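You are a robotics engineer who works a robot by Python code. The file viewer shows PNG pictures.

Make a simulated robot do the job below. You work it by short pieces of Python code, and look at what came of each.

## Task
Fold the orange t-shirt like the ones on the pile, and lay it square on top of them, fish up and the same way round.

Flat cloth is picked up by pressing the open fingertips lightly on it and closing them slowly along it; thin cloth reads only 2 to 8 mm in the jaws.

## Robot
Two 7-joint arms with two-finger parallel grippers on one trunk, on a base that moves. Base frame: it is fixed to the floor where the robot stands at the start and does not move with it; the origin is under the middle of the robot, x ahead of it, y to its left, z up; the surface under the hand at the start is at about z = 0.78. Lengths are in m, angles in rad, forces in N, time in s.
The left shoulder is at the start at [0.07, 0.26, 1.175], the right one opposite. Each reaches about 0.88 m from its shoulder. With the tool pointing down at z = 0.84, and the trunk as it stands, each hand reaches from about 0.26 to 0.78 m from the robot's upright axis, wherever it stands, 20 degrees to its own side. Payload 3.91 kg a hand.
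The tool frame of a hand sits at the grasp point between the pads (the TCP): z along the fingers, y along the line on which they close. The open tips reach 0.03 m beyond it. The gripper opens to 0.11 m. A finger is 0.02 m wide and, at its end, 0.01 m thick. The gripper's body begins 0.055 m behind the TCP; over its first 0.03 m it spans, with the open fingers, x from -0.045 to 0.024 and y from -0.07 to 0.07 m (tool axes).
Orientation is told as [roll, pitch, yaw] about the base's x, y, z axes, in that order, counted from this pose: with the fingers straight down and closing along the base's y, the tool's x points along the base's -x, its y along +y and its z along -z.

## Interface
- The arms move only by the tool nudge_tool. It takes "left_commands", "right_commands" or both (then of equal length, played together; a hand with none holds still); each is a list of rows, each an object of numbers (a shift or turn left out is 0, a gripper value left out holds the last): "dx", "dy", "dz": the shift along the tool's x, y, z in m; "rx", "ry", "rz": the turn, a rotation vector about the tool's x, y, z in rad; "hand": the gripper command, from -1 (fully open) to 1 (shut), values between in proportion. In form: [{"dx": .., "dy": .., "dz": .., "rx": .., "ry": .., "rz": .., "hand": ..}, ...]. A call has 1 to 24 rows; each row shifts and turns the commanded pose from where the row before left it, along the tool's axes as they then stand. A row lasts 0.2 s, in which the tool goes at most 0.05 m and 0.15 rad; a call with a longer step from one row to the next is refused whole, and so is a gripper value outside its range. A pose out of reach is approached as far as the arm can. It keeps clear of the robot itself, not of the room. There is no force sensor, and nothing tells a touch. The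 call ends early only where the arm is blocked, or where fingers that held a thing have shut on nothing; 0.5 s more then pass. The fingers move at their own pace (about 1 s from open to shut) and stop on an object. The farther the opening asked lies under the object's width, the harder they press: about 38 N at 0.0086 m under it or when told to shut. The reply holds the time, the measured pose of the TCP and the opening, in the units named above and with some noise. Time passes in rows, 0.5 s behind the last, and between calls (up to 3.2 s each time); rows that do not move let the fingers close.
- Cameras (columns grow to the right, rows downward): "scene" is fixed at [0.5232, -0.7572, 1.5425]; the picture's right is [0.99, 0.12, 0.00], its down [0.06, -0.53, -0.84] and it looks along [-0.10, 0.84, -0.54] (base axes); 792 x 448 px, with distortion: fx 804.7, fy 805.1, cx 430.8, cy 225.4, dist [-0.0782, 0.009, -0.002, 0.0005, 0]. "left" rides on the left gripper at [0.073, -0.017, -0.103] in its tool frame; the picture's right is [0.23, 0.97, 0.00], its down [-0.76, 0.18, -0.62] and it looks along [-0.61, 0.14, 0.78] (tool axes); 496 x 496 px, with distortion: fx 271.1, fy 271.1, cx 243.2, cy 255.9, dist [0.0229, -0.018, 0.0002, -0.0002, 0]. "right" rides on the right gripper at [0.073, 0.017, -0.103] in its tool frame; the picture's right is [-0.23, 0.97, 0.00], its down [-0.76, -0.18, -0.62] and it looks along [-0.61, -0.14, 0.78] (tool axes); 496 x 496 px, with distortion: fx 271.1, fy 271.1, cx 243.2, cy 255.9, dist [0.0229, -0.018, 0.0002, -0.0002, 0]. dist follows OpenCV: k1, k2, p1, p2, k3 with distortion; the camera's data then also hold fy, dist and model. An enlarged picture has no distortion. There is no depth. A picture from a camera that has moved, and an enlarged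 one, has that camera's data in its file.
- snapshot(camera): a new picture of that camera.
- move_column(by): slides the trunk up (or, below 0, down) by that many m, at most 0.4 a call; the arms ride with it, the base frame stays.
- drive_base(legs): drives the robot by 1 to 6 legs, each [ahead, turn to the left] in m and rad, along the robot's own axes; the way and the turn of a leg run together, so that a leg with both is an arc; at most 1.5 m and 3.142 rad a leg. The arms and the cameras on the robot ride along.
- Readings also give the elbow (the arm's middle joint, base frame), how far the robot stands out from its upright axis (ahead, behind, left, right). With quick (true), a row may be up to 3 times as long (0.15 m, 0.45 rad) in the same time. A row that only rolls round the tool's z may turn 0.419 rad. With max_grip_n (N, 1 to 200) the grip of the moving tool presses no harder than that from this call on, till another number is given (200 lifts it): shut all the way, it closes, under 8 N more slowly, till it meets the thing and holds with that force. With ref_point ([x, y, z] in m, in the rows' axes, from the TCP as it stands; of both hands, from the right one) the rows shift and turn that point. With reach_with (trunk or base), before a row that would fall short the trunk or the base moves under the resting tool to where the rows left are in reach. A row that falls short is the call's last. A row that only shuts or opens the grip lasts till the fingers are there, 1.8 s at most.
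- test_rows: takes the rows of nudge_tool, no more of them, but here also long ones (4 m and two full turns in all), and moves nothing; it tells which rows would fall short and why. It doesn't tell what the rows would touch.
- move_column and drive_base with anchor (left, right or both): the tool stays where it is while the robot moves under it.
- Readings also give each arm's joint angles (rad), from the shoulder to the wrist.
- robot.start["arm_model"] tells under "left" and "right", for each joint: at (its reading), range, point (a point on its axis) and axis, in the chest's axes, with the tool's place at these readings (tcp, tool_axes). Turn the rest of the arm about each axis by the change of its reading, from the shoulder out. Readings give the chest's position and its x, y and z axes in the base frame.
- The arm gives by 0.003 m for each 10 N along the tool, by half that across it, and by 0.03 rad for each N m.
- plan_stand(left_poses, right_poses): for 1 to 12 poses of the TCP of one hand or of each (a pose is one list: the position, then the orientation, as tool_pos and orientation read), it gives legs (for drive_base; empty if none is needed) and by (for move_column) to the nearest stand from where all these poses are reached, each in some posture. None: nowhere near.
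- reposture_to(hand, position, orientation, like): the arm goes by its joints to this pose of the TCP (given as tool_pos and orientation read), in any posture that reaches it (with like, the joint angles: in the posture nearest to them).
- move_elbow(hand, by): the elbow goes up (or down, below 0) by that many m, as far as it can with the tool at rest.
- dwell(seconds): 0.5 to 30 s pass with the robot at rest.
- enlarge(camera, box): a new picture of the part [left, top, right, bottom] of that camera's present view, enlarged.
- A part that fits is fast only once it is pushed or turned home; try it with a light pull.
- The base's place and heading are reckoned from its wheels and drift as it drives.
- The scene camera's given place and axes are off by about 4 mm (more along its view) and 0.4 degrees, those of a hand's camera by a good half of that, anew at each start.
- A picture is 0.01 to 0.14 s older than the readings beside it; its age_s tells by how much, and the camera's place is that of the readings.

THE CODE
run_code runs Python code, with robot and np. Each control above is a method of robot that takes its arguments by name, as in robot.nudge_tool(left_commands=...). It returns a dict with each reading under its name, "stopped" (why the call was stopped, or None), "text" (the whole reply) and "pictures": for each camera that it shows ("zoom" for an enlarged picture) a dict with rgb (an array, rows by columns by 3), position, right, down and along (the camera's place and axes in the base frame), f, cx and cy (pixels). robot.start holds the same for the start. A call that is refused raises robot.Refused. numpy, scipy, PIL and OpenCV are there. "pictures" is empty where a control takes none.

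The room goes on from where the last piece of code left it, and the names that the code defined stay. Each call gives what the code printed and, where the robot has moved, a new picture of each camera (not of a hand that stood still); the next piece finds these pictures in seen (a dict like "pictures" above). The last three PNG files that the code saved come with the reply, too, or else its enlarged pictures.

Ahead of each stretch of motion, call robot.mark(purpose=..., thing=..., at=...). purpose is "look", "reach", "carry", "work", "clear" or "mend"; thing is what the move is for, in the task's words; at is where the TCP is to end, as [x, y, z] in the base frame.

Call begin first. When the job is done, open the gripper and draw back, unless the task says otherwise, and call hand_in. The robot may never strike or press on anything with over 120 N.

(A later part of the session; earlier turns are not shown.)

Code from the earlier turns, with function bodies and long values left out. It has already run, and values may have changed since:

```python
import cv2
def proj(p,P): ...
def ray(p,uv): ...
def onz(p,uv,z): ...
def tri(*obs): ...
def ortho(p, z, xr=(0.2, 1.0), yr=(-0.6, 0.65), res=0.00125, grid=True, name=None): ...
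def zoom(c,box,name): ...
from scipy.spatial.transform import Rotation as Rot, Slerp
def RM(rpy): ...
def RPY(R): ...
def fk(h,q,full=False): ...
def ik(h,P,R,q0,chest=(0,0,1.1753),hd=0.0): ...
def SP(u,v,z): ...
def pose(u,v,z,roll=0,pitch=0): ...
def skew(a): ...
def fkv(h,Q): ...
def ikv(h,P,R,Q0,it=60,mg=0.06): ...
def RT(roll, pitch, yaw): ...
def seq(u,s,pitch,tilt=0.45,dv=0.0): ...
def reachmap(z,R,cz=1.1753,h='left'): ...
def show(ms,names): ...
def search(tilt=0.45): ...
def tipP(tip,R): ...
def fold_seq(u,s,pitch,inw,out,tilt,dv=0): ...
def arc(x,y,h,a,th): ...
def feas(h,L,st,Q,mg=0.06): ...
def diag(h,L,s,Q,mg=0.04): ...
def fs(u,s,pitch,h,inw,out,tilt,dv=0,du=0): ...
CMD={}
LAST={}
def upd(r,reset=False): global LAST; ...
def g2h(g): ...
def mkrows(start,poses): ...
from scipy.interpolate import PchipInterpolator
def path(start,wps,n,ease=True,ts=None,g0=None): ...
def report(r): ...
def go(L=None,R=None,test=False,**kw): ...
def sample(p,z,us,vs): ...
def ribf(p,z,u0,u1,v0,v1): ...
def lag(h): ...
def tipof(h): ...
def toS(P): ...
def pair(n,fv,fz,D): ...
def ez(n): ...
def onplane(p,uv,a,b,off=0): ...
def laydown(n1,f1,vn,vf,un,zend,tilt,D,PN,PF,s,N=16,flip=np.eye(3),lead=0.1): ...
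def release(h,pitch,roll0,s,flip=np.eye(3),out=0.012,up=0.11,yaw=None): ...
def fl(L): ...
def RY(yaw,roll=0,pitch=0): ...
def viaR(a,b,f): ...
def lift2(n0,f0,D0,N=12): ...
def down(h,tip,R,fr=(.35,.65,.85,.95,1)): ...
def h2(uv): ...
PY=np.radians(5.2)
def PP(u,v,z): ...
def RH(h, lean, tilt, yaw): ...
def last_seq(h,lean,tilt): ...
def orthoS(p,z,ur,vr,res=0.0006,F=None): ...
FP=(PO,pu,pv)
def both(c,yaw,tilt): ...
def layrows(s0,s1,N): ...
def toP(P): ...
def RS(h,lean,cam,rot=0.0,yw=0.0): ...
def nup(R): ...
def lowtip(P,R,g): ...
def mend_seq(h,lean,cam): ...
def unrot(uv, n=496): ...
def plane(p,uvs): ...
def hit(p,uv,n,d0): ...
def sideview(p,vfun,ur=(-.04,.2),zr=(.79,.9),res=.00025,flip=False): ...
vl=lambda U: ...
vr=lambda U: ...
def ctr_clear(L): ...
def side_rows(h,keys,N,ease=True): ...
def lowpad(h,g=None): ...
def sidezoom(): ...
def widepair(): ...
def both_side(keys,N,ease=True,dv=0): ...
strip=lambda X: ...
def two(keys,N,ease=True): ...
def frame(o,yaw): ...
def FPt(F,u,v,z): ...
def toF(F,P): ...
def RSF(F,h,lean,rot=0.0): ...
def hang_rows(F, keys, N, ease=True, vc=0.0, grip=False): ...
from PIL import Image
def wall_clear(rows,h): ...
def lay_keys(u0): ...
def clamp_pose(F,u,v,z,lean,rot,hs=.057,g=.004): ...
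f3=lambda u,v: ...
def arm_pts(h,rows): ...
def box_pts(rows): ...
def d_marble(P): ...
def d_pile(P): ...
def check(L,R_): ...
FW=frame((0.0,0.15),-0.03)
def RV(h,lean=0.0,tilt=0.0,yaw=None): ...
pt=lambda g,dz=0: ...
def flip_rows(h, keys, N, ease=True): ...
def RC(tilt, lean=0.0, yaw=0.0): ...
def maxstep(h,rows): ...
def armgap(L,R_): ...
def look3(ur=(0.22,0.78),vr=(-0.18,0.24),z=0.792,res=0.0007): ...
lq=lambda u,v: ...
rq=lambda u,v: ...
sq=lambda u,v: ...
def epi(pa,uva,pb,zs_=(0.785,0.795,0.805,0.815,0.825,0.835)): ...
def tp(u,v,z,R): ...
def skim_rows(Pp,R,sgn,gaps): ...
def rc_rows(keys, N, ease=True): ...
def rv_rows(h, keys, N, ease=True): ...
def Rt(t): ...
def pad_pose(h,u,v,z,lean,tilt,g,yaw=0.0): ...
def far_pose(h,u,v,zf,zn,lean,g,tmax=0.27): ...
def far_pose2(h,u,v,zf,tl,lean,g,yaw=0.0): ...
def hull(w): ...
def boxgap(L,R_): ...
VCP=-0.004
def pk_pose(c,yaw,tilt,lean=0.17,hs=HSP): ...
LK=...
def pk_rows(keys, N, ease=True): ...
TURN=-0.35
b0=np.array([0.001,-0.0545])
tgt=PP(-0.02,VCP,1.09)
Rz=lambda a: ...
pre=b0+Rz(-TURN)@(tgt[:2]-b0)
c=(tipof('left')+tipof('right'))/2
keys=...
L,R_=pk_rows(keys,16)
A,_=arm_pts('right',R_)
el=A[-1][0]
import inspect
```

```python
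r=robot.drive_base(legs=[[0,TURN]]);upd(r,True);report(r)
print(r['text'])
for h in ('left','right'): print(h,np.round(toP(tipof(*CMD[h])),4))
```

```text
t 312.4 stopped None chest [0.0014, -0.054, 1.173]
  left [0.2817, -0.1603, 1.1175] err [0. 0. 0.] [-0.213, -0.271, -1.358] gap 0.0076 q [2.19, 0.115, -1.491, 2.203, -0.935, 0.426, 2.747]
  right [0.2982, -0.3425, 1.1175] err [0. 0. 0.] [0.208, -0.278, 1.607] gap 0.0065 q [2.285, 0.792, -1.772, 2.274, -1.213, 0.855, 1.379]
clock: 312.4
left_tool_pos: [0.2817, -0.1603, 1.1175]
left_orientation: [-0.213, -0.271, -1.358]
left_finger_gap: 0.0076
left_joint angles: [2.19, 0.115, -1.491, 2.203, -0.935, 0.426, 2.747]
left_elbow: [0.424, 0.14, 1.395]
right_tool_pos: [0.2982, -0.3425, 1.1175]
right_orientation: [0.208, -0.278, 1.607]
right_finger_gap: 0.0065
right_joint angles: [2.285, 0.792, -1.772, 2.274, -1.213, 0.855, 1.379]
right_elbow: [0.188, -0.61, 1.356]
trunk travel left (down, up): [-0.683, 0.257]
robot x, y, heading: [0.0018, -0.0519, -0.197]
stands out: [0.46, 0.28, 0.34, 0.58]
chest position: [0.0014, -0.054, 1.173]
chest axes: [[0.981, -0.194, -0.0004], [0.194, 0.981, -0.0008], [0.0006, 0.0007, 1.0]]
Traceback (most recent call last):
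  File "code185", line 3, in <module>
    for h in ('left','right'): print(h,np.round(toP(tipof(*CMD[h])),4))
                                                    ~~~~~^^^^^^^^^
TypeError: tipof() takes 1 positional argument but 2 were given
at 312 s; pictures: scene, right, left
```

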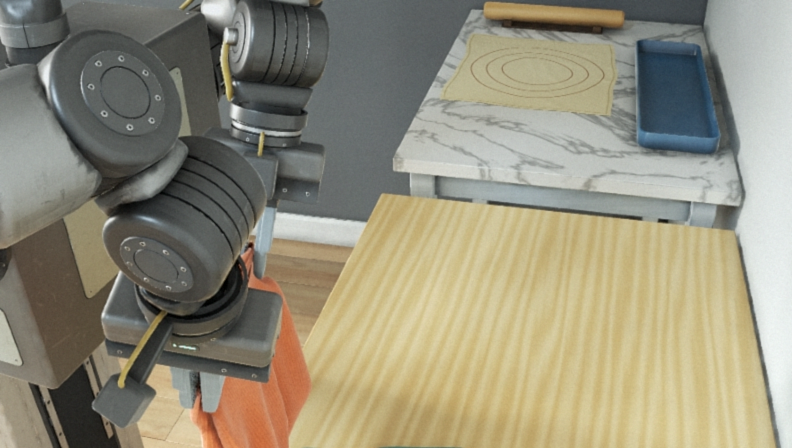

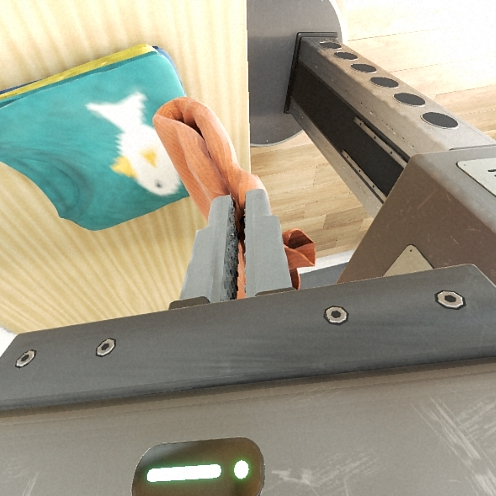

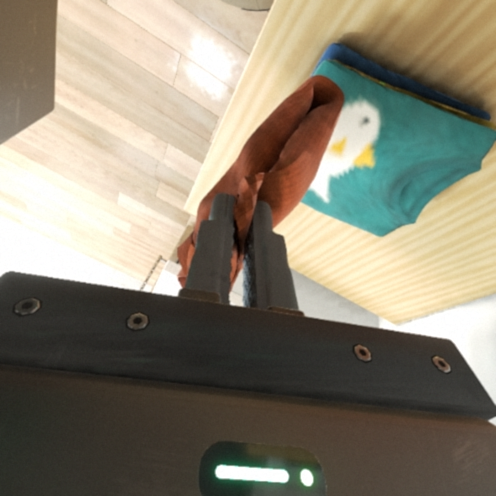

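```python
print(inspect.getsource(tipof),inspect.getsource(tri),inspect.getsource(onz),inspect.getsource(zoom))
for h in ('left','right'): print(h,np.round(toP(tipof(h)),4))
pl=seen['left'];pr=seen['right']
A=orthoS(pl,0.828,(-0.08,0.30),(-0.16,0.16),0.0006,FP);B=orthoS(pr,0.828,(-0.08,0.30),(-0.16,0.16),0.0006,FP)
Image.fromarray(np.hstack([A,B])).save('z1.png')
Image.fromarray(np.hstack([cv2.resize(pl['rgb'],None,fx=2,fy=2,interpolation=cv2.INTER_CUBIC)[0:700,200:992],cv2.resize(pr['rgb'],None,fx=2,fy=2,interpolation=cv2.INTER_CUBIC)[0:700,0:792]])).save('z2.png')
```

```text
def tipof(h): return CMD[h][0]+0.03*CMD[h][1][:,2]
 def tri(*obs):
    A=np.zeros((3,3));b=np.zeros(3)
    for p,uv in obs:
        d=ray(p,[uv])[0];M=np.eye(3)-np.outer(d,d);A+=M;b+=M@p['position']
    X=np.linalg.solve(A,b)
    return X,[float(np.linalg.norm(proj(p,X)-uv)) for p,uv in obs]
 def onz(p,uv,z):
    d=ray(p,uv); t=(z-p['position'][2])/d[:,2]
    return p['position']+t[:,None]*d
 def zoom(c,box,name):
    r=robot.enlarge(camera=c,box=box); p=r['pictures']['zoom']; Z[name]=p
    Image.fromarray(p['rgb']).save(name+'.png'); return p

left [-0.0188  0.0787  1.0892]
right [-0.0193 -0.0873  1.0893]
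at 312 s; pictures: z1.png, z2.png
```

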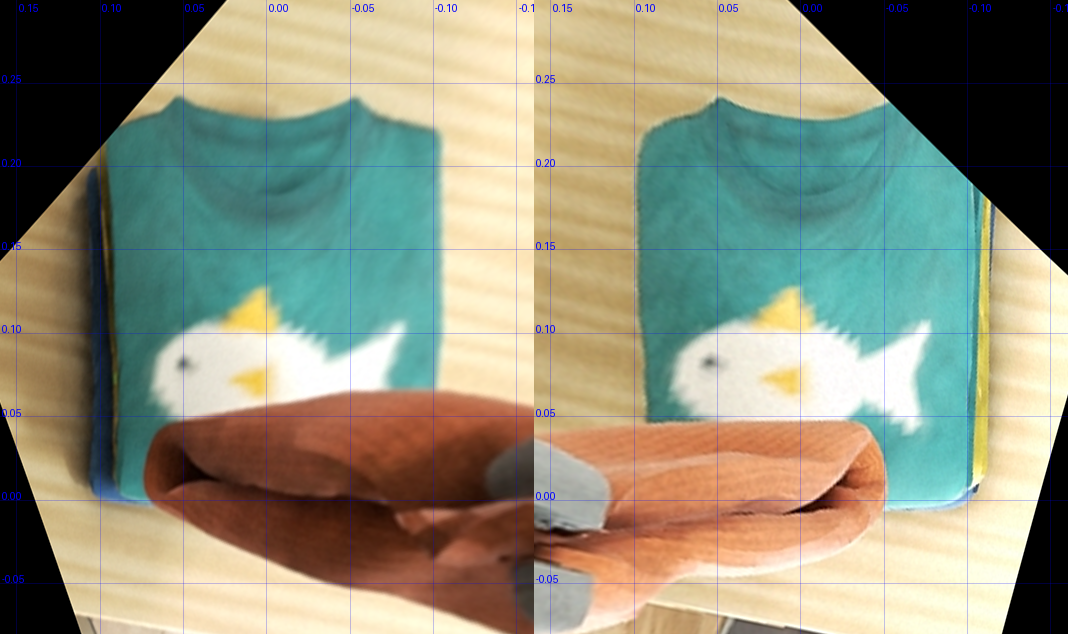

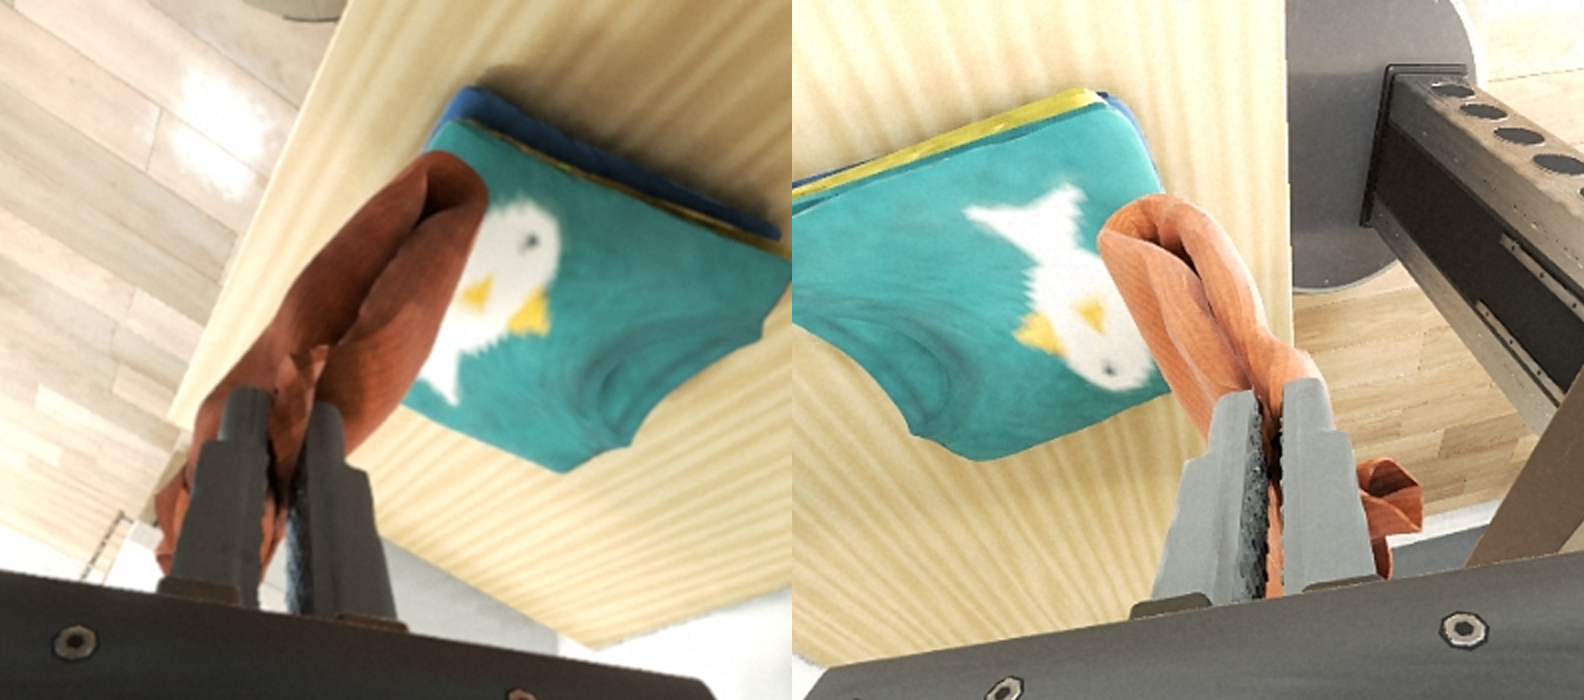

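```python
for z in (0.87,0.885,0.90):
    print(z,[np.round(toP(P),3) for P in onz(pl,[(318,74),(340,95),(303,82)],z)],[np.round(toP(P),3) for P in onz(pr,[(178,97),(154,120),(205,103)],z)])
print(np.round(toP(pl['position']),3),np.round(toP(pr['position']),3))
p1=zoom('left',[170,40,400,270],'z1');p2=zoom('right',[120,70,350,300],'z2');p3=zoom('scene',[130,220,380,448],'z3')
```

```text
0.87 [array([0.001, 0.086, 0.87 ]), array([0.032, 0.077, 0.87 ]), array([-0.009,  0.074,  0.87 ])] [array([ 0.002, -0.068,  0.87 ]), array([ 0.037, -0.054,  0.87 ]), array([-0.024, -0.053,  0.87 ])]
0.885 [array([0.   , 0.091, 0.885]), array([0.029, 0.082, 0.885]), array([-0.01 ,  0.079,  0.885])] [array([ 0.001, -0.074,  0.885]), array([ 0.035, -0.061,  0.885]), array([-0.024, -0.059,  0.885])]
0.9 [array([-0.001,  0.095,  0.9  ]), array([0.027, 0.087, 0.9  ]), array([-0.01 ,  0.084,  0.9  ])] [array([ 0.001, -0.079,  0.9  ]), array([ 0.032, -0.067,  0.9  ]), array([-0.023, -0.066,  0.9  ])]
[-0.02   0.186  1.198] [-0.014 -0.194  1.197]
at 313 s; pictures: z1.png, z2.png, z3.png
```

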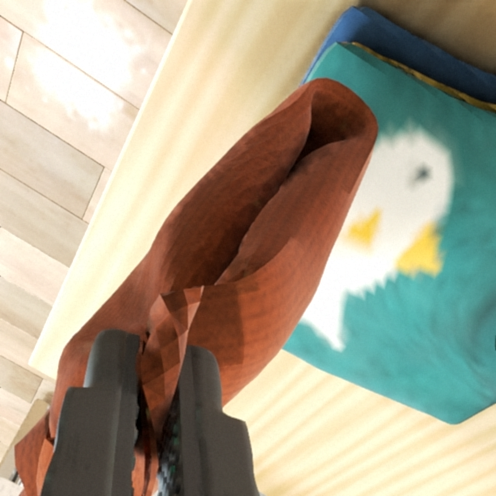

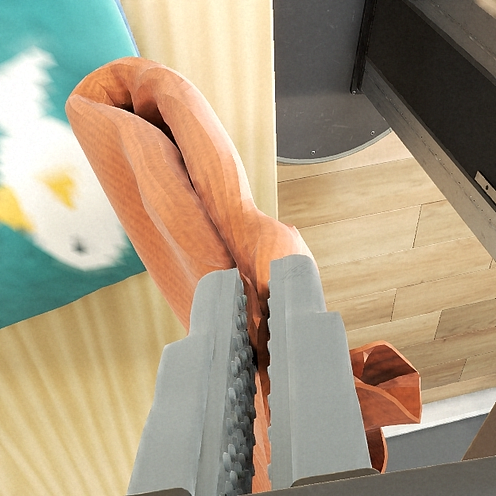

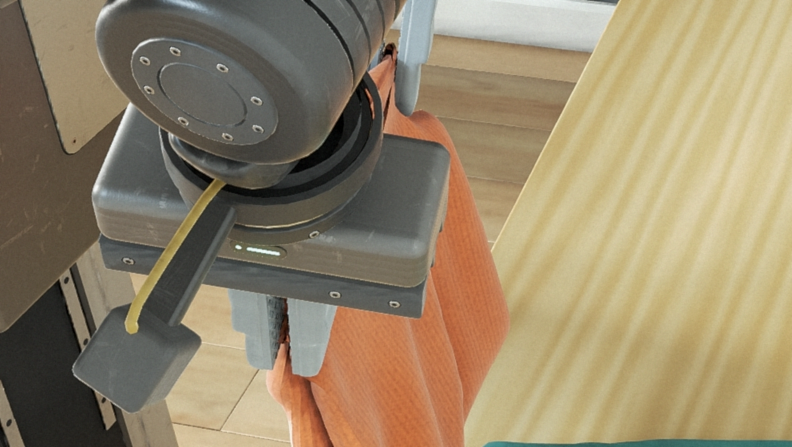

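```python
ps=seen['scene']
# scene ray of the earlier picture, carried along with the base turn
c0=np.array([0.0003,-0.0557,0]);c1=np.array([0.0014,-0.054,0]);Rz=Rot.from_euler('z',-0.349).as_matrix()
q=dict(ps);q['position']=Rz@(np.array(ps['position'])-c0)+c1
for k in ('right','down','along'): q[k]=Rz@np.array(ps[k])
for a,b in (((358,446),(178,97)),((365,443),(170,100)),((381,425),(154,120)),((350,420),(190,118))):
    X,e=tri((q,a),(pr,b));print(np.round(toP(X),3),np.round(e,1))
```

```text
[-0.001 -0.092  0.932] [0.4 0.4]
[ 0.006 -0.093  0.935] [0.5 0.6]
[ 0.024 -0.089  0.95 ] [0.5 0.5]
[-0.006 -0.087  0.965] [0.7 0.8]
at 313 s; pictures: none, as the robot has not moved
```

```python
def pkeys(ks,lean=0.28,hs=0.083,yaw=None):
    return [tuple(PP(k[0],k[1],k[2]))+((PY if yaw is None else yaw)+(k[4] if len(k)>4 else 0),k[3],lean,hs) for k in ks]
a,b=pk_pose(PP(-0.019,-0.004,1.089),PY,-0.2,0.28,0.083)
for h,x in (('left',a),('right',b)): print(h,np.round(x[0]-CMD[h][0],4),np.round(Rot.from_matrix(CMD[h][1].T@x[1]).as_rotvec(),3))
ks=[(-0.019,-0.004,1.089,-0.2),(-0.024,-0.012,1.04,-0.21),(-0.005,-0.014,1.012,-0.24),(0.06,-0.012,0.99,-0.3)]
L,R_=pk_rows(pkeys(ks),10)
print(maxstep('left',L),maxstep('right',R_),ctr_clear(R_))
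r=go(L,R_,test=True)
try: print(check(L,R_))
except Exception as e: print(e)
```

```text
left [-0.0004  0.0003 -0.0002] [-0.004 -0.002  0.005]
right [ 0.0002  0.0004 -0.0002] [0.001 0.003 0.003]
(np.float64(0.021), np.float64(0.019)) (np.float64(0.021), np.float64(0.019)) 0.319
every row is in reach
left: ik 0.0000 marble arm 0.493 box 0.633 | pile arm 0.240 box 0.204 | table arm 0.296 box 0.259 | wall 0.374
right: ik 0.0000 marble arm 0.863 box 0.829 | pile arm 0.242 box 0.207 | table arm 0.296 box 0.259 | wall 0.308
None
at 313 s; pictures: scene
```

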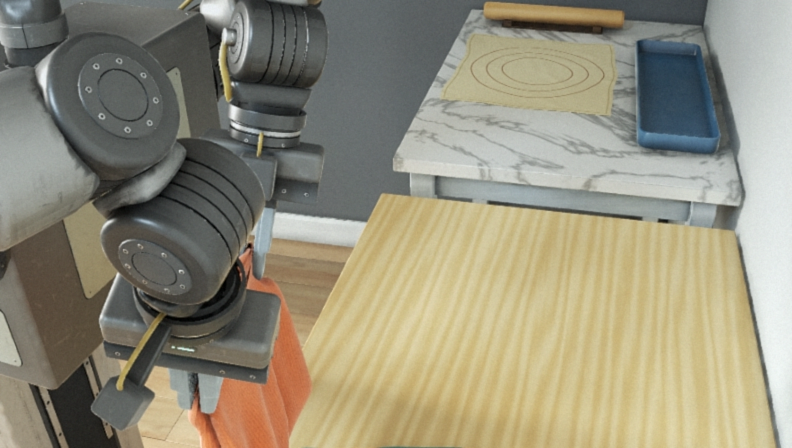

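```python
robot.mark(purpose='carry',thing='orange t-shirt',at=[float(x) for x in np.round(PP(0.19,-0.087,0.885),3)])
r=go(L,R_)
```

```text
t 315.7 stopped None chest [0.001, -0.0549, 1.1738]
  left [0.3632, -0.1619, 1.0183] err [-0.0003 -0.0015  0.0008] [-0.309, -0.264, -1.332] gap 0.0076 q [1.936, 0.178, -1.714, 2.047, -0.915, 0.318, 2.396]
  right [0.3798, -0.3432, 1.0178] err [-0.0008 -0.0005  0.0003] [0.309, -0.267, 1.583] gap 0.0065 q [2.026, 0.613, -1.941, 1.96, -1.223, 0.696, 1.121]
at 316 s; pictures: scene, right, left
```

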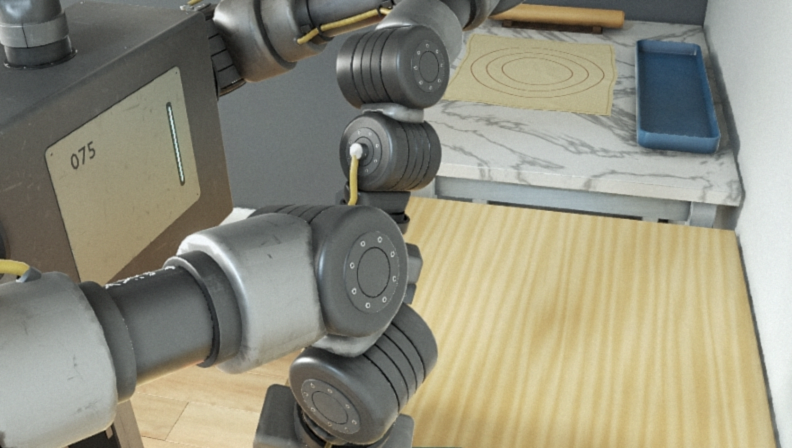

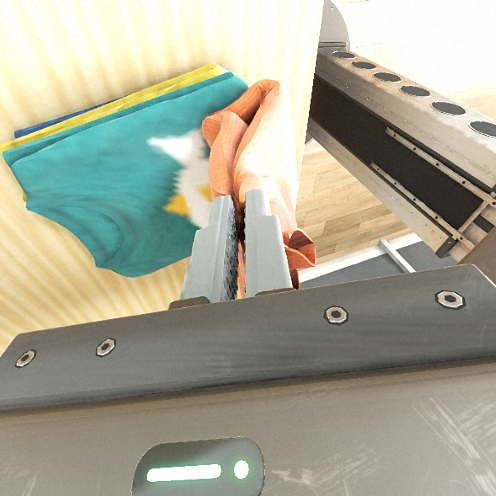

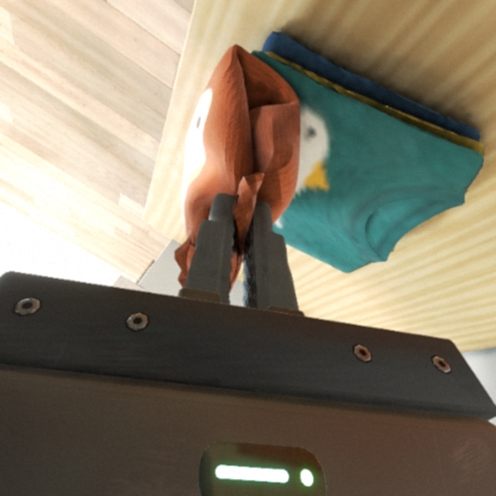

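```python
def lookP(z=0.84,ur=(-0.08,0.30),vr=(-0.16,0.16),res=0.0006,name='z1.png',fresh=False):
    ps_=[(robot.snapshot(camera=c)['pictures'][c] if fresh else seen[c]) for c in ('left','right')]
    Image.fromarray(np.hstack([orthoS(p,z,ur,vr,res,FP) for p in ps_])).save(name);return ps_
pl,pr=lookP(0.84)
p2=zoom('left',[150,20,380,250],'z2');p3=zoom('right',[130,40,360,270],'z3')
```

```text
at 316 s; pictures: z1.png, z2.png, z3.png
```

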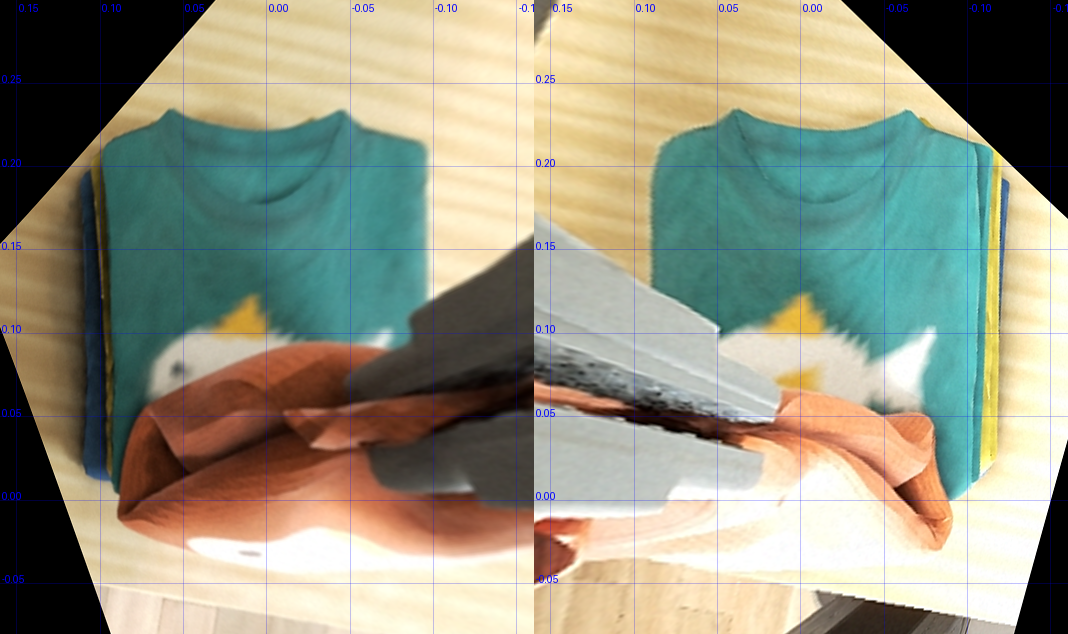

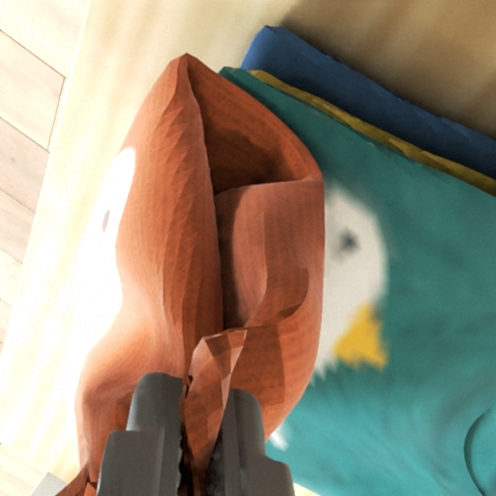

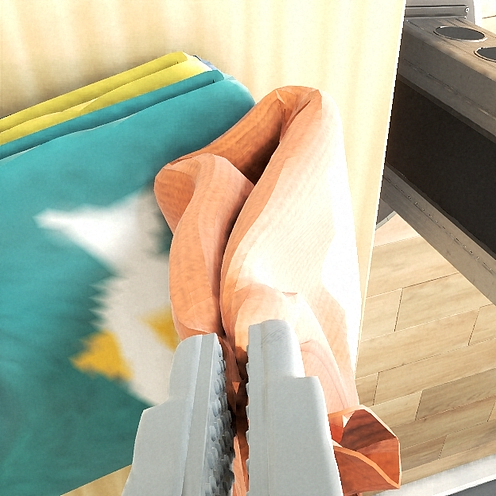

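```python
ks=[(0.06,-0.012,0.99,-0.3),(0.115,-0.010,0.95,-0.37),(0.152,-0.008,0.908,-0.42),(0.176,-0.006,0.873,-0.45)]
L,R_=pk_rows(pkeys(ks),10)
print(maxstep('left',L),maxstep('right',R_),ctr_clear(R_))
t=go(L,R_,test=True);check(L,R_)
```

```text
(np.float64(0.022), np.float64(0.02)) (np.float64(0.022), np.float64(0.02)) 0.288
every row is in reach
left: ik 0.0000 marble arm 0.416 box 0.574 | pile arm 0.116 box 0.083 | table arm 0.171 box 0.128 | wall 0.222
right: ik 0.0000 marble arm 0.808 box 0.783 | pile arm 0.118 box 0.086 | table arm 0.171 box 0.128 | wall 0.155
at 316 s; pictures: scene
```

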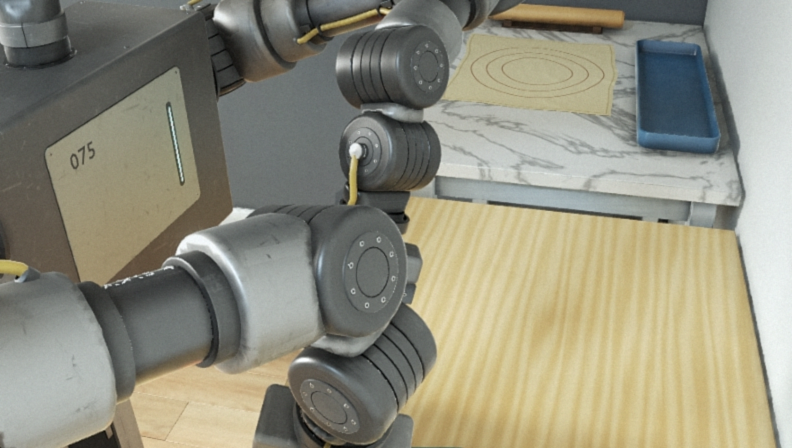

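```python
r=go(L,R_)
pl,pr=lookP(0.85,fresh=True)
```

```text
t 318.3 stopped None chest [0.0009, -0.0549, 1.1739]
  left [0.4818, -0.1445, 0.9003] err [-0.0007 -0.0012  0.0013] [-0.461, -0.251, -1.3] gap 0.0076 q [1.698, 0.213, -1.944, 1.569, -0.845, 0.501, 1.883]
  right [0.4991, -0.3252, 0.8999] err [-0.0005  0.0006  0.0009] [0.461, -0.251, 1.541] gap 0.0065 q [1.766, 0.171, -2.246, 1.154, -1.239, 0.925, 0.681]
at 318 s; pictures: scene, right, left, z1.png
```

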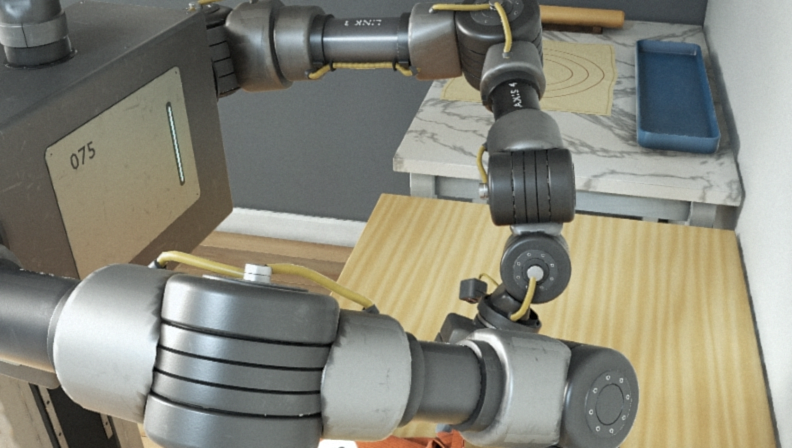

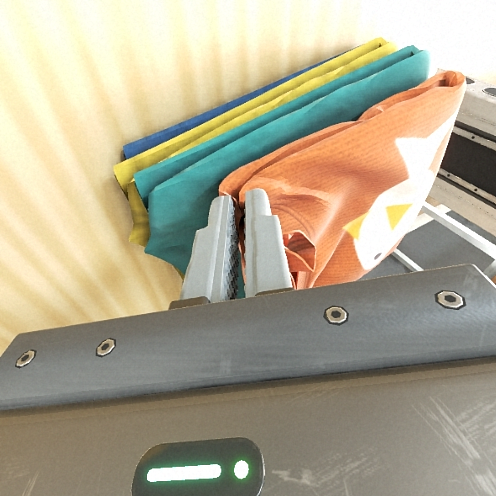

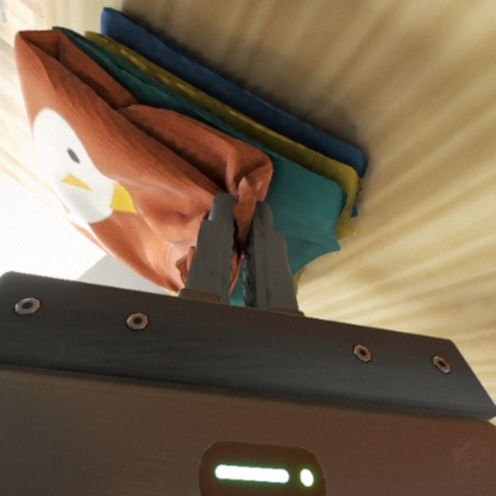

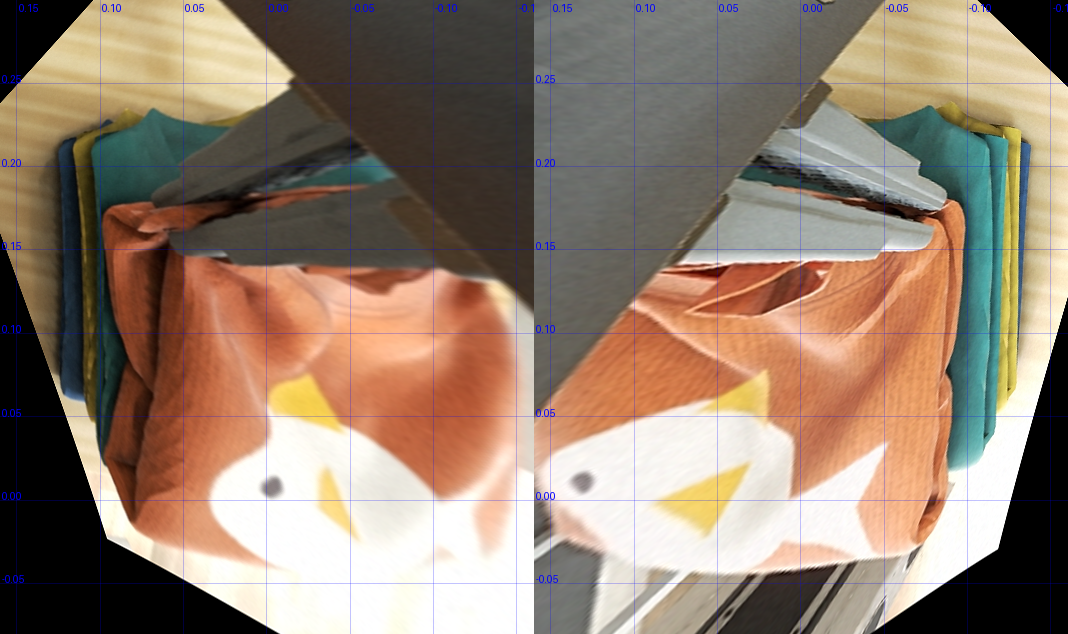

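```python
p2=zoom('left',[0,10,300,310],'z2');p3=zoom('right',[196,30,496,330],'z3')
for a,b in (((73,156),(371,258)),((135,212),(343,228)),((62,181),(395,245))):
    X,e=tri((pl,a),(pr,b));print(np.round(toP(X),3),np.round(e,1))
```

```text
[0.064 0.05  0.883] [6.5 4. ]
[ 0.09  -0.     0.865] [1.7 1.6]
[0.054 0.027 0.892] [1.7 1.3]
at 318 s; pictures: z2.png, z3.png
```

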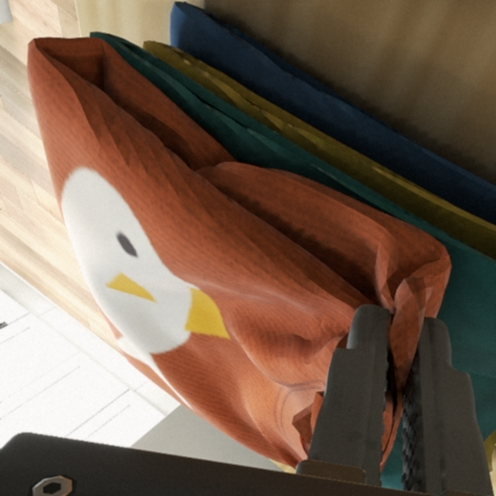

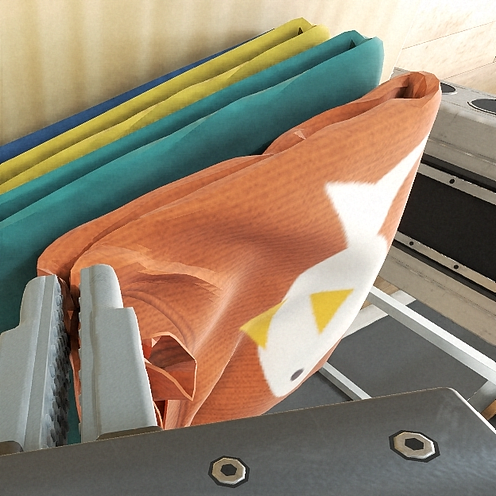

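```python
for n,a,b in (('eye',(127,244),(297,375)),('fin tip',(231,338),(239,330)),('side fin tip',(156,300),(311,293)),('side fin low',(106,286),(320,333)),('fin front',(193,288),(263,349))):
    X,e=tri((p2,a),(p3,b));print(n,np.round(toP(X),3),np.round(e,1))
for z in (0.84,0.85,0.86,0.87):
    print(z,'L',[np.round(toP(P)[:2],3) for P in onz(p2,[(30,42),(100,40),(449,255),(92,34)],z)],'R',[np.round(toP(P)[:2],3) for P in onz(p3,[(438,80),(400,75),(40,262),(383,45)],z)])
```

```text
eye [0.061 0.048 0.884] [2.1 1.4]
fin tip [ 0.092 -0.001  0.864] [1.2 1.2]
side fin tip [ 0.048 -0.002  0.869] [1.  0.9]
side fin low [0.047 0.019 0.886] [12.   9.4]
fin front [0.076 0.025 0.869] [1.8 1.4]
0.84 L [array([-0.033,  0.072]), array([0.012, 0.09 ]), array([0.172, 0.089]), array([0.008, 0.091])] R [array([-0.042, -0.064]), array([-0.011, -0.079]), array([ 0.176, -0.084]), array([ 0.007, -0.097])]
0.85 L [array([-0.016,  0.08 ]), array([0.025, 0.097]), array([0.174, 0.096]), array([0.022, 0.097])] R [array([-0.024, -0.074]), array([ 0.005, -0.087]), array([ 0.178, -0.092]), array([ 0.021, -0.104])]
0.86 L [array([0.001, 0.088]), array([0.039, 0.104]), array([0.176, 0.103]), array([0.036, 0.104])] R [array([-0.006, -0.083]), array([ 0.02 , -0.096]), array([ 0.181, -0.1  ]), array([ 0.036, -0.111])]
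0.87 L [array([0.017, 0.096]), array([0.053, 0.111]), array([0.179, 0.11 ]), array([0.05 , 0.111])] R [array([ 0.012, -0.093]), array([ 0.036, -0.104]), array([ 0.183, -0.108]), array([ 0.05 , -0.118])]
at 318 s; pictures: none, as the robot has not moved
```

```python
ks=[(0.176,-0.006,0.873,-0.45),(0.196,-0.005,0.866,-0.45),(0.211,-0.004,0.858,-0.45)]
K=pkeys(ks);K[-1]=K[-1][:6]+(0.085,);K[1]=K[1][:6]+(0.084,)
L,R_=pk_rows(K,6)
print(maxstep('left',L),maxstep('right',R_),ctr_clear(R_))
t=go(L,R_,test=True);check(L,R_)
```

```text
(np.float64(0.008), np.float64(0.0)) (np.float64(0.008), np.float64(0.0)) 0.286
every row is in reach
left: ik 0.0000 marble arm 0.416 box 0.561 | pile arm 0.105 box 0.084 | table arm 0.156 box 0.113 | wall 0.188
right: ik 0.0000 marble arm 0.791 box 0.776 | pile arm 0.107 box 0.087 | table arm 0.156 box 0.113 | wall 0.121
at 318 s; pictures: scene
```

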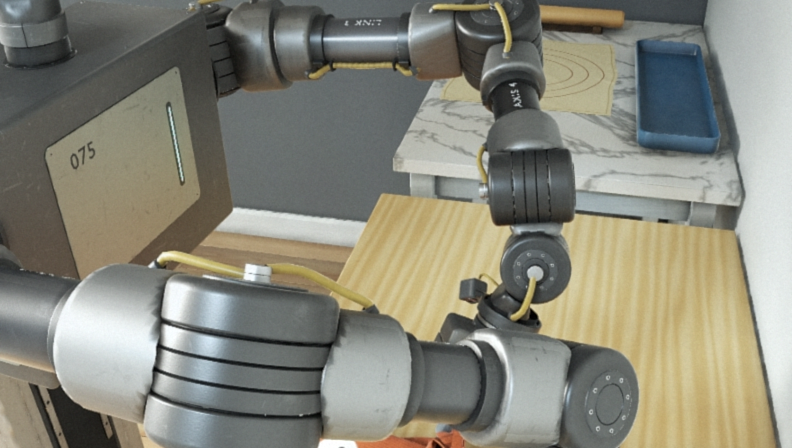

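```python
r=go(L,R_)
p2=zoom('left',[0,10,300,310],'z2');p3=zoom('right',[196,30,496,330],'z3')
```

```text
t 320.0 stopped None chest [0.0008, -0.0547, 1.1739]
  left [0.5162, -0.1374, 0.8858] err [-0.0007 -0.0013  0.0018] [-0.463, -0.253, -1.299] gap 0.0076 q [1.681, 0.192, -1.991, 1.422, -0.846, 0.579, 1.775]
  right [0.5336, -0.3218, 0.8846] err [-0.0008  0.0008  0.0006] [0.462, -0.253, 1.539] gap 0.0065 q [1.716, 0.005, -2.464, 0.869, -1.189, 1.147, 0.571]
at 320 s; pictures: scene, right, left, z2.png, z3.png
```

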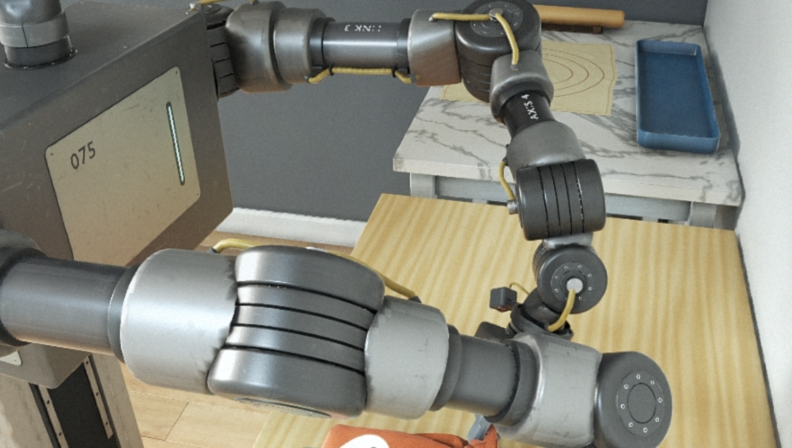

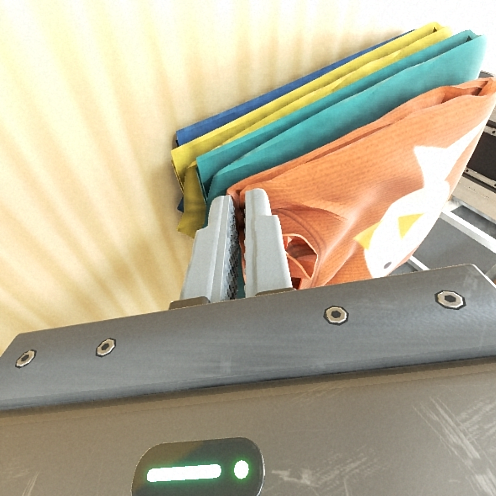

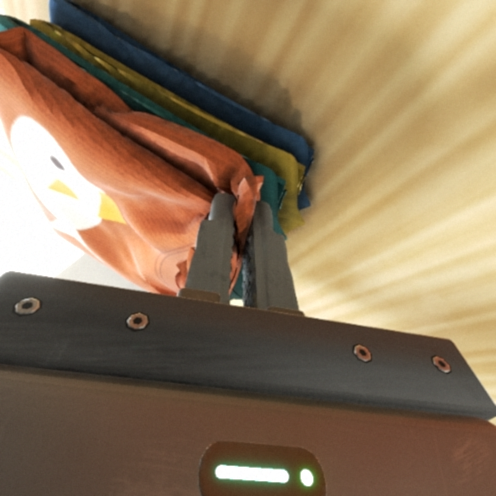

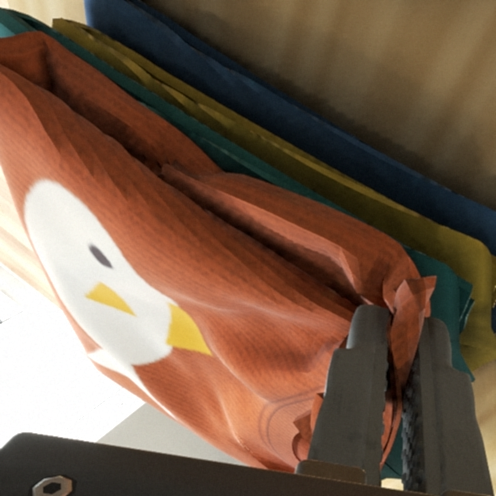

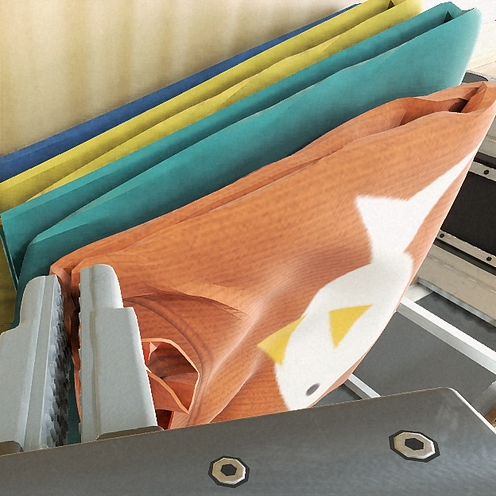

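```python
for n,a,b in (('eye',(100,256),(313,390)),('fin tip',(213,355),(256,345)),('side fin tip',(136,315),(330,311)),('fin front',(170,303),(283,363))):
    X,e=tri((p2,a),(p3,b));print(n,np.round(toP(X),3),np.round(e,1))
for z in (0.83,0.84,0.85,0.86,0.87):
    print(z,'L',[np.round(toP(P)[:2],3) for P in onz(p2,[(0,42),(48,33),(410,250)],z)],'R',[np.round(toP(P)[:2],3) for P in onz(p3,[(495,88),(460,84),(52,265),(479,14),(270,163)],z)])
pl,pr=lookP(0.855,fresh=True)
```

```text
eye [0.094 0.052 0.881] [1.9 1.2]
fin tip [0.126 0.001 0.862] [1.6 1.5]
side fin tip [0.084 0.001 0.868] [0.8 0.7]
fin front [0.109 0.027 0.867] [0.6 0.5]
0.83 L [array([-0.013,  0.07 ]), array([0.023, 0.087]), array([0.194, 0.089])] R [array([-0.055, -0.043]), array([-0.019, -0.059]), array([ 0.208, -0.084]), array([-0.01, -0.09]), array([ 0.101, -0.075])]
0.84 L [array([0.006, 0.079]), array([0.038, 0.095]), array([0.197, 0.097])] R [array([-0.032, -0.054]), array([ 0.   , -0.069]), array([ 0.21 , -0.092]), array([ 0.009, -0.098]), array([ 0.112, -0.084])]
0.85 L [array([0.024, 0.088]), array([0.054, 0.103]), array([0.2  , 0.104])] R [array([-0.01 , -0.066]), array([ 0.02 , -0.079]), array([ 0.213, -0.1  ]), array([ 0.028, -0.106]), array([ 0.122, -0.093])]
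0.86 L [array([0.043, 0.097]), array([0.07, 0.11]), array([0.203, 0.112])] R [array([ 0.013, -0.077]), array([ 0.04 , -0.089]), array([ 0.216, -0.109]), array([ 0.047, -0.114]), array([ 0.133, -0.102])]
0.87 L [array([0.061, 0.106]), array([0.086, 0.118]), array([0.207, 0.119])] R [array([ 0.035, -0.089]), array([ 0.06, -0.1 ]), array([ 0.218, -0.117]), array([ 0.066, -0.122]), array([ 0.144, -0.111])]
at 320 s; pictures: z1.png
```

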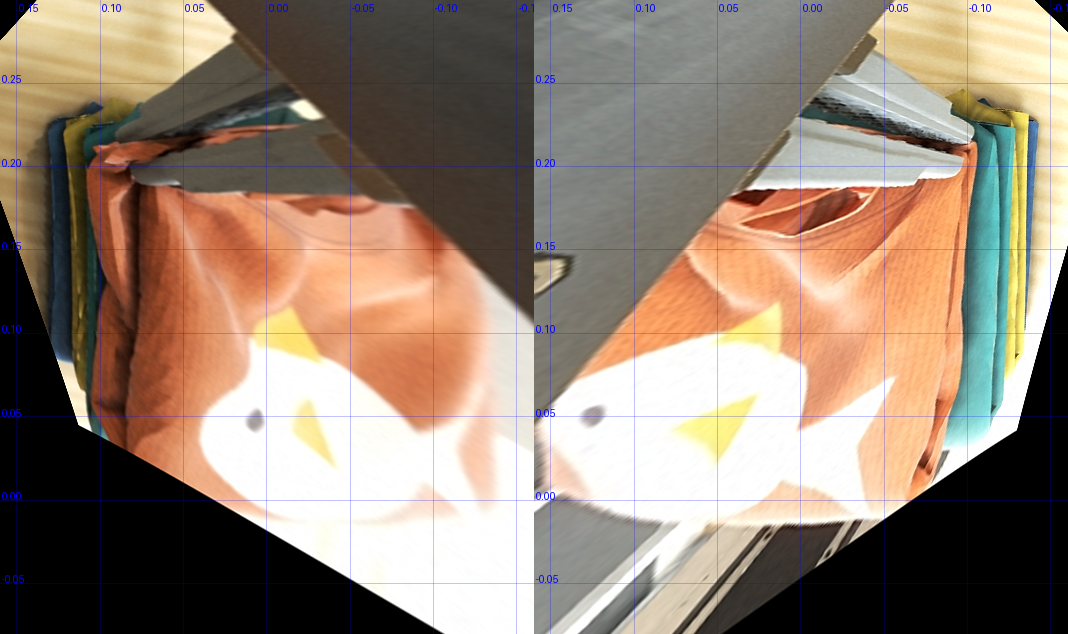

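```python
def withgap(rows,gs): return [(p[0],p[1],g) for p,g in zip(rows,gs)]
ks=[(0.211,-0.004,0.858,-0.45),(0.235,-0.004,0.857,-0.36),(0.258,-0.004,0.858,-0.27),(0.272,-0.004,0.89,-0.18),(0.24,-0.004,0.96,-0.02)]
K=pkeys(ks,hs=0.085)
L,R_=pk_rows(K,14)
a,b=pk_pose(np.array(K[0][:3]),*K[0][3:])
L=withgap([a]+L,[0.026]*15);R_=withgap([b]+R_,[0.026]*15)
print(maxstep('left',L),maxstep('right',R_),ctr_clear(R_))
for x in R_: print(np.round(toP(x[0]+0.03*x[1][:,2]),3),end=' ')
t=go(L,R_,test=True);check(L,R_)
```

```text
(np.float64(0.018), np.float64(0.047)) (np.float64(0.018), np.float64(0.047)) 0.286
[ 0.211 -0.089  0.858] [ 0.217 -0.089  0.858] [ 0.224 -0.089  0.857] [ 0.234 -0.089  0.857] [ 0.246 -0.089  0.857] [ 0.258 -0.089  0.858] [ 0.266 -0.089  0.866] [ 0.271 -0.089  0.883] [ 0.272 -0.089  0.898] [ 0.27  -0.089  0.911] [ 0.265 -0.089  0.924] [ 0.26  -0.089  0.936] [ 0.253 -0.089  0.946] [ 0.246 -0.089  0.954] [ 0.24  -0.089  0.96 ] every row is in reach
left: ik 0.0000 marble arm 0.416 box 0.560 | pile arm 0.105 box 0.092 | table arm 0.156 box 0.113 | wall 0.188
right: ik 0.0000 marble arm 0.791 box 0.770 | pile arm 0.107 box 0.095 | table arm 0.156 box 0.113 | wall 0.121
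at 320 s; pictures: scene
```

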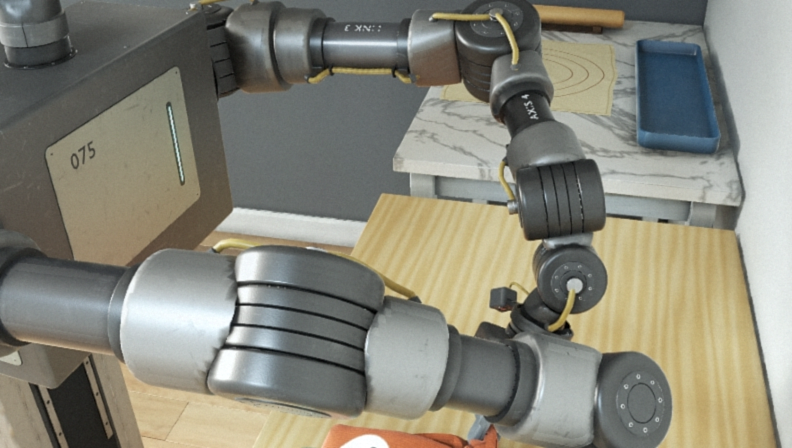

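```python
robot.mark(purpose='clear',thing='orange t-shirt',at=[float(x) for x in np.round(R_[-1][0],3)])
Lr,Rr=L[5:],R_[5:]
r=go(L[:5],R_[:5])
p2=zoom('left',[0,10,300,310],'z2');p3=zoom('right',[196,30,496,330],'z3')
```

```text
t 327.2 stopped None chest [0.001, -0.055, 1.1714]
  left [0.547, -0.1339, 0.8849] err [-0.0014 -0.0004  0.0003] [-0.333, -0.265, -1.332] gap 0.0256 q [1.726, 0.171, -2.053, 1.395, -0.819, 0.524, 1.747]
  right [0.5657, -0.3203, 0.8846] err [-0.0002 -0.0005  0.    ] [0.333, -0.271, 1.574] gap 0.0263 q [1.71, 0.014, -2.409, 0.81, -1.14, 1.068, 0.576]
at 327 s; pictures: scene, right, left, z2.png, z3.png
```

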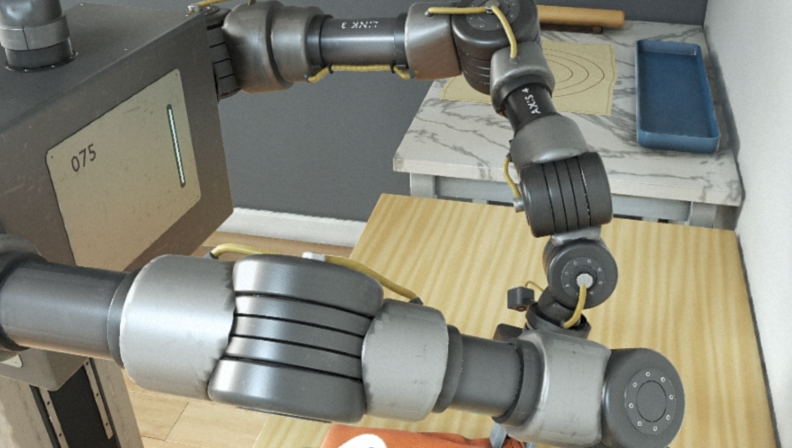

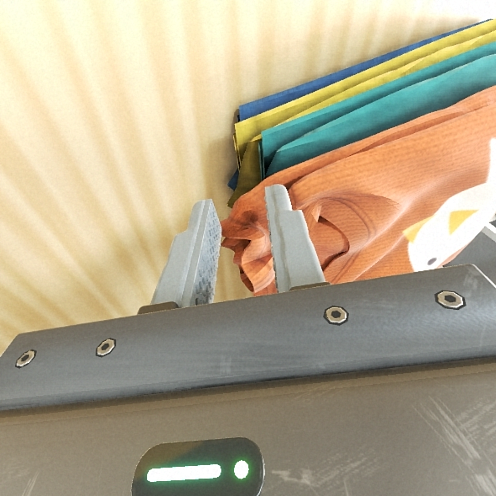

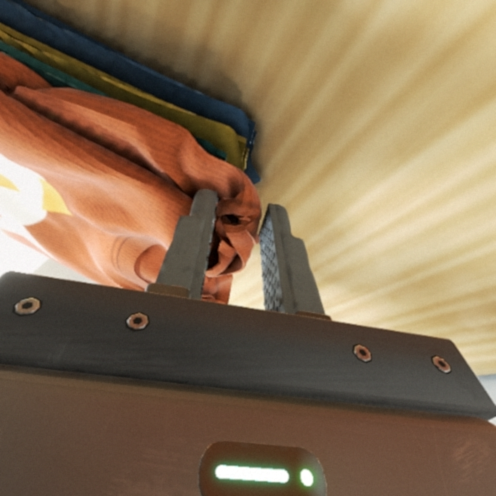

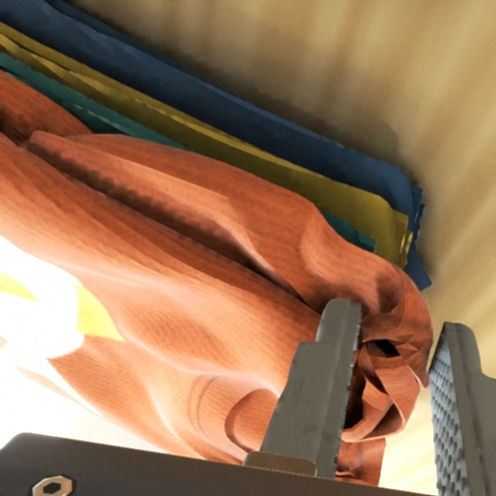

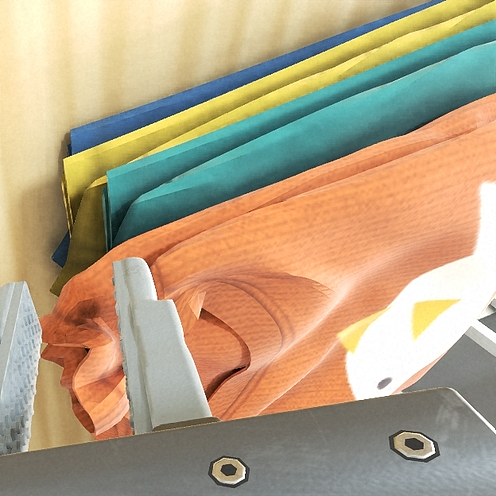

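```python
for n,a,b in (('eye',None,None),('fin tip',(124,340),(337,337)),('side fin tip',(46,296),(413,304))):
    if a is None: continue
    X,e=tri((p2,a),(p3,b));print(n,np.round(toP(X),3),np.round(e,1))
pl,pr=lookP(0.85,fresh=True)
```

```text
fin tip [0.125 0.002 0.865] [1.2 1.1]
side fin tip [0.081 0.003 0.865] [2.6 2.4]
at 327 s; pictures: z1.png
```

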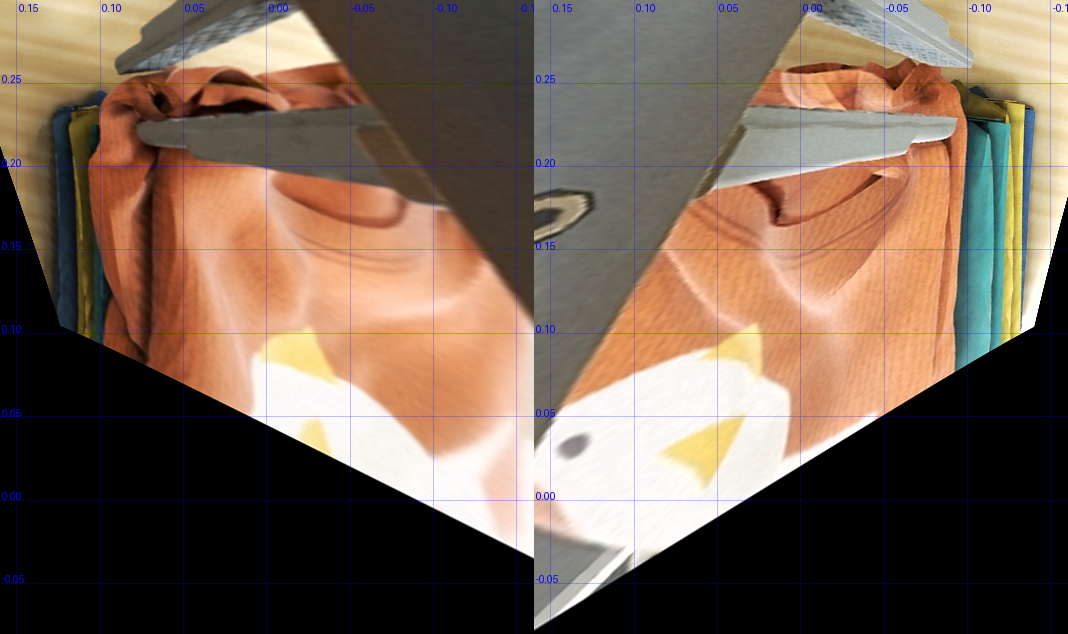

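```python
r=go(Lr,Rr)
pl,pr=lookP(0.85,fresh=True)
```

```text
t 329.6 stopped None chest [0.0006, -0.055, 1.1732]
  left [0.5324, -0.1367, 0.9892] err [-0.0016 -0.0014  0.0004] [-0.024, -0.279, -1.414] gap 0.0256 q [1.969, 0.194, -1.969, 1.698, -0.92, 0.284, 1.929]
  right [0.5505, -0.3215, 0.9896] err [-0.0009 -0.0004  0.0008] [0.023, -0.277, 1.658] gap 0.0263 q [1.916, 0.361, -2.002, 1.396, -1.127, 0.585, 0.819]
at 330 s; pictures: scene, right, left, z1.png
```

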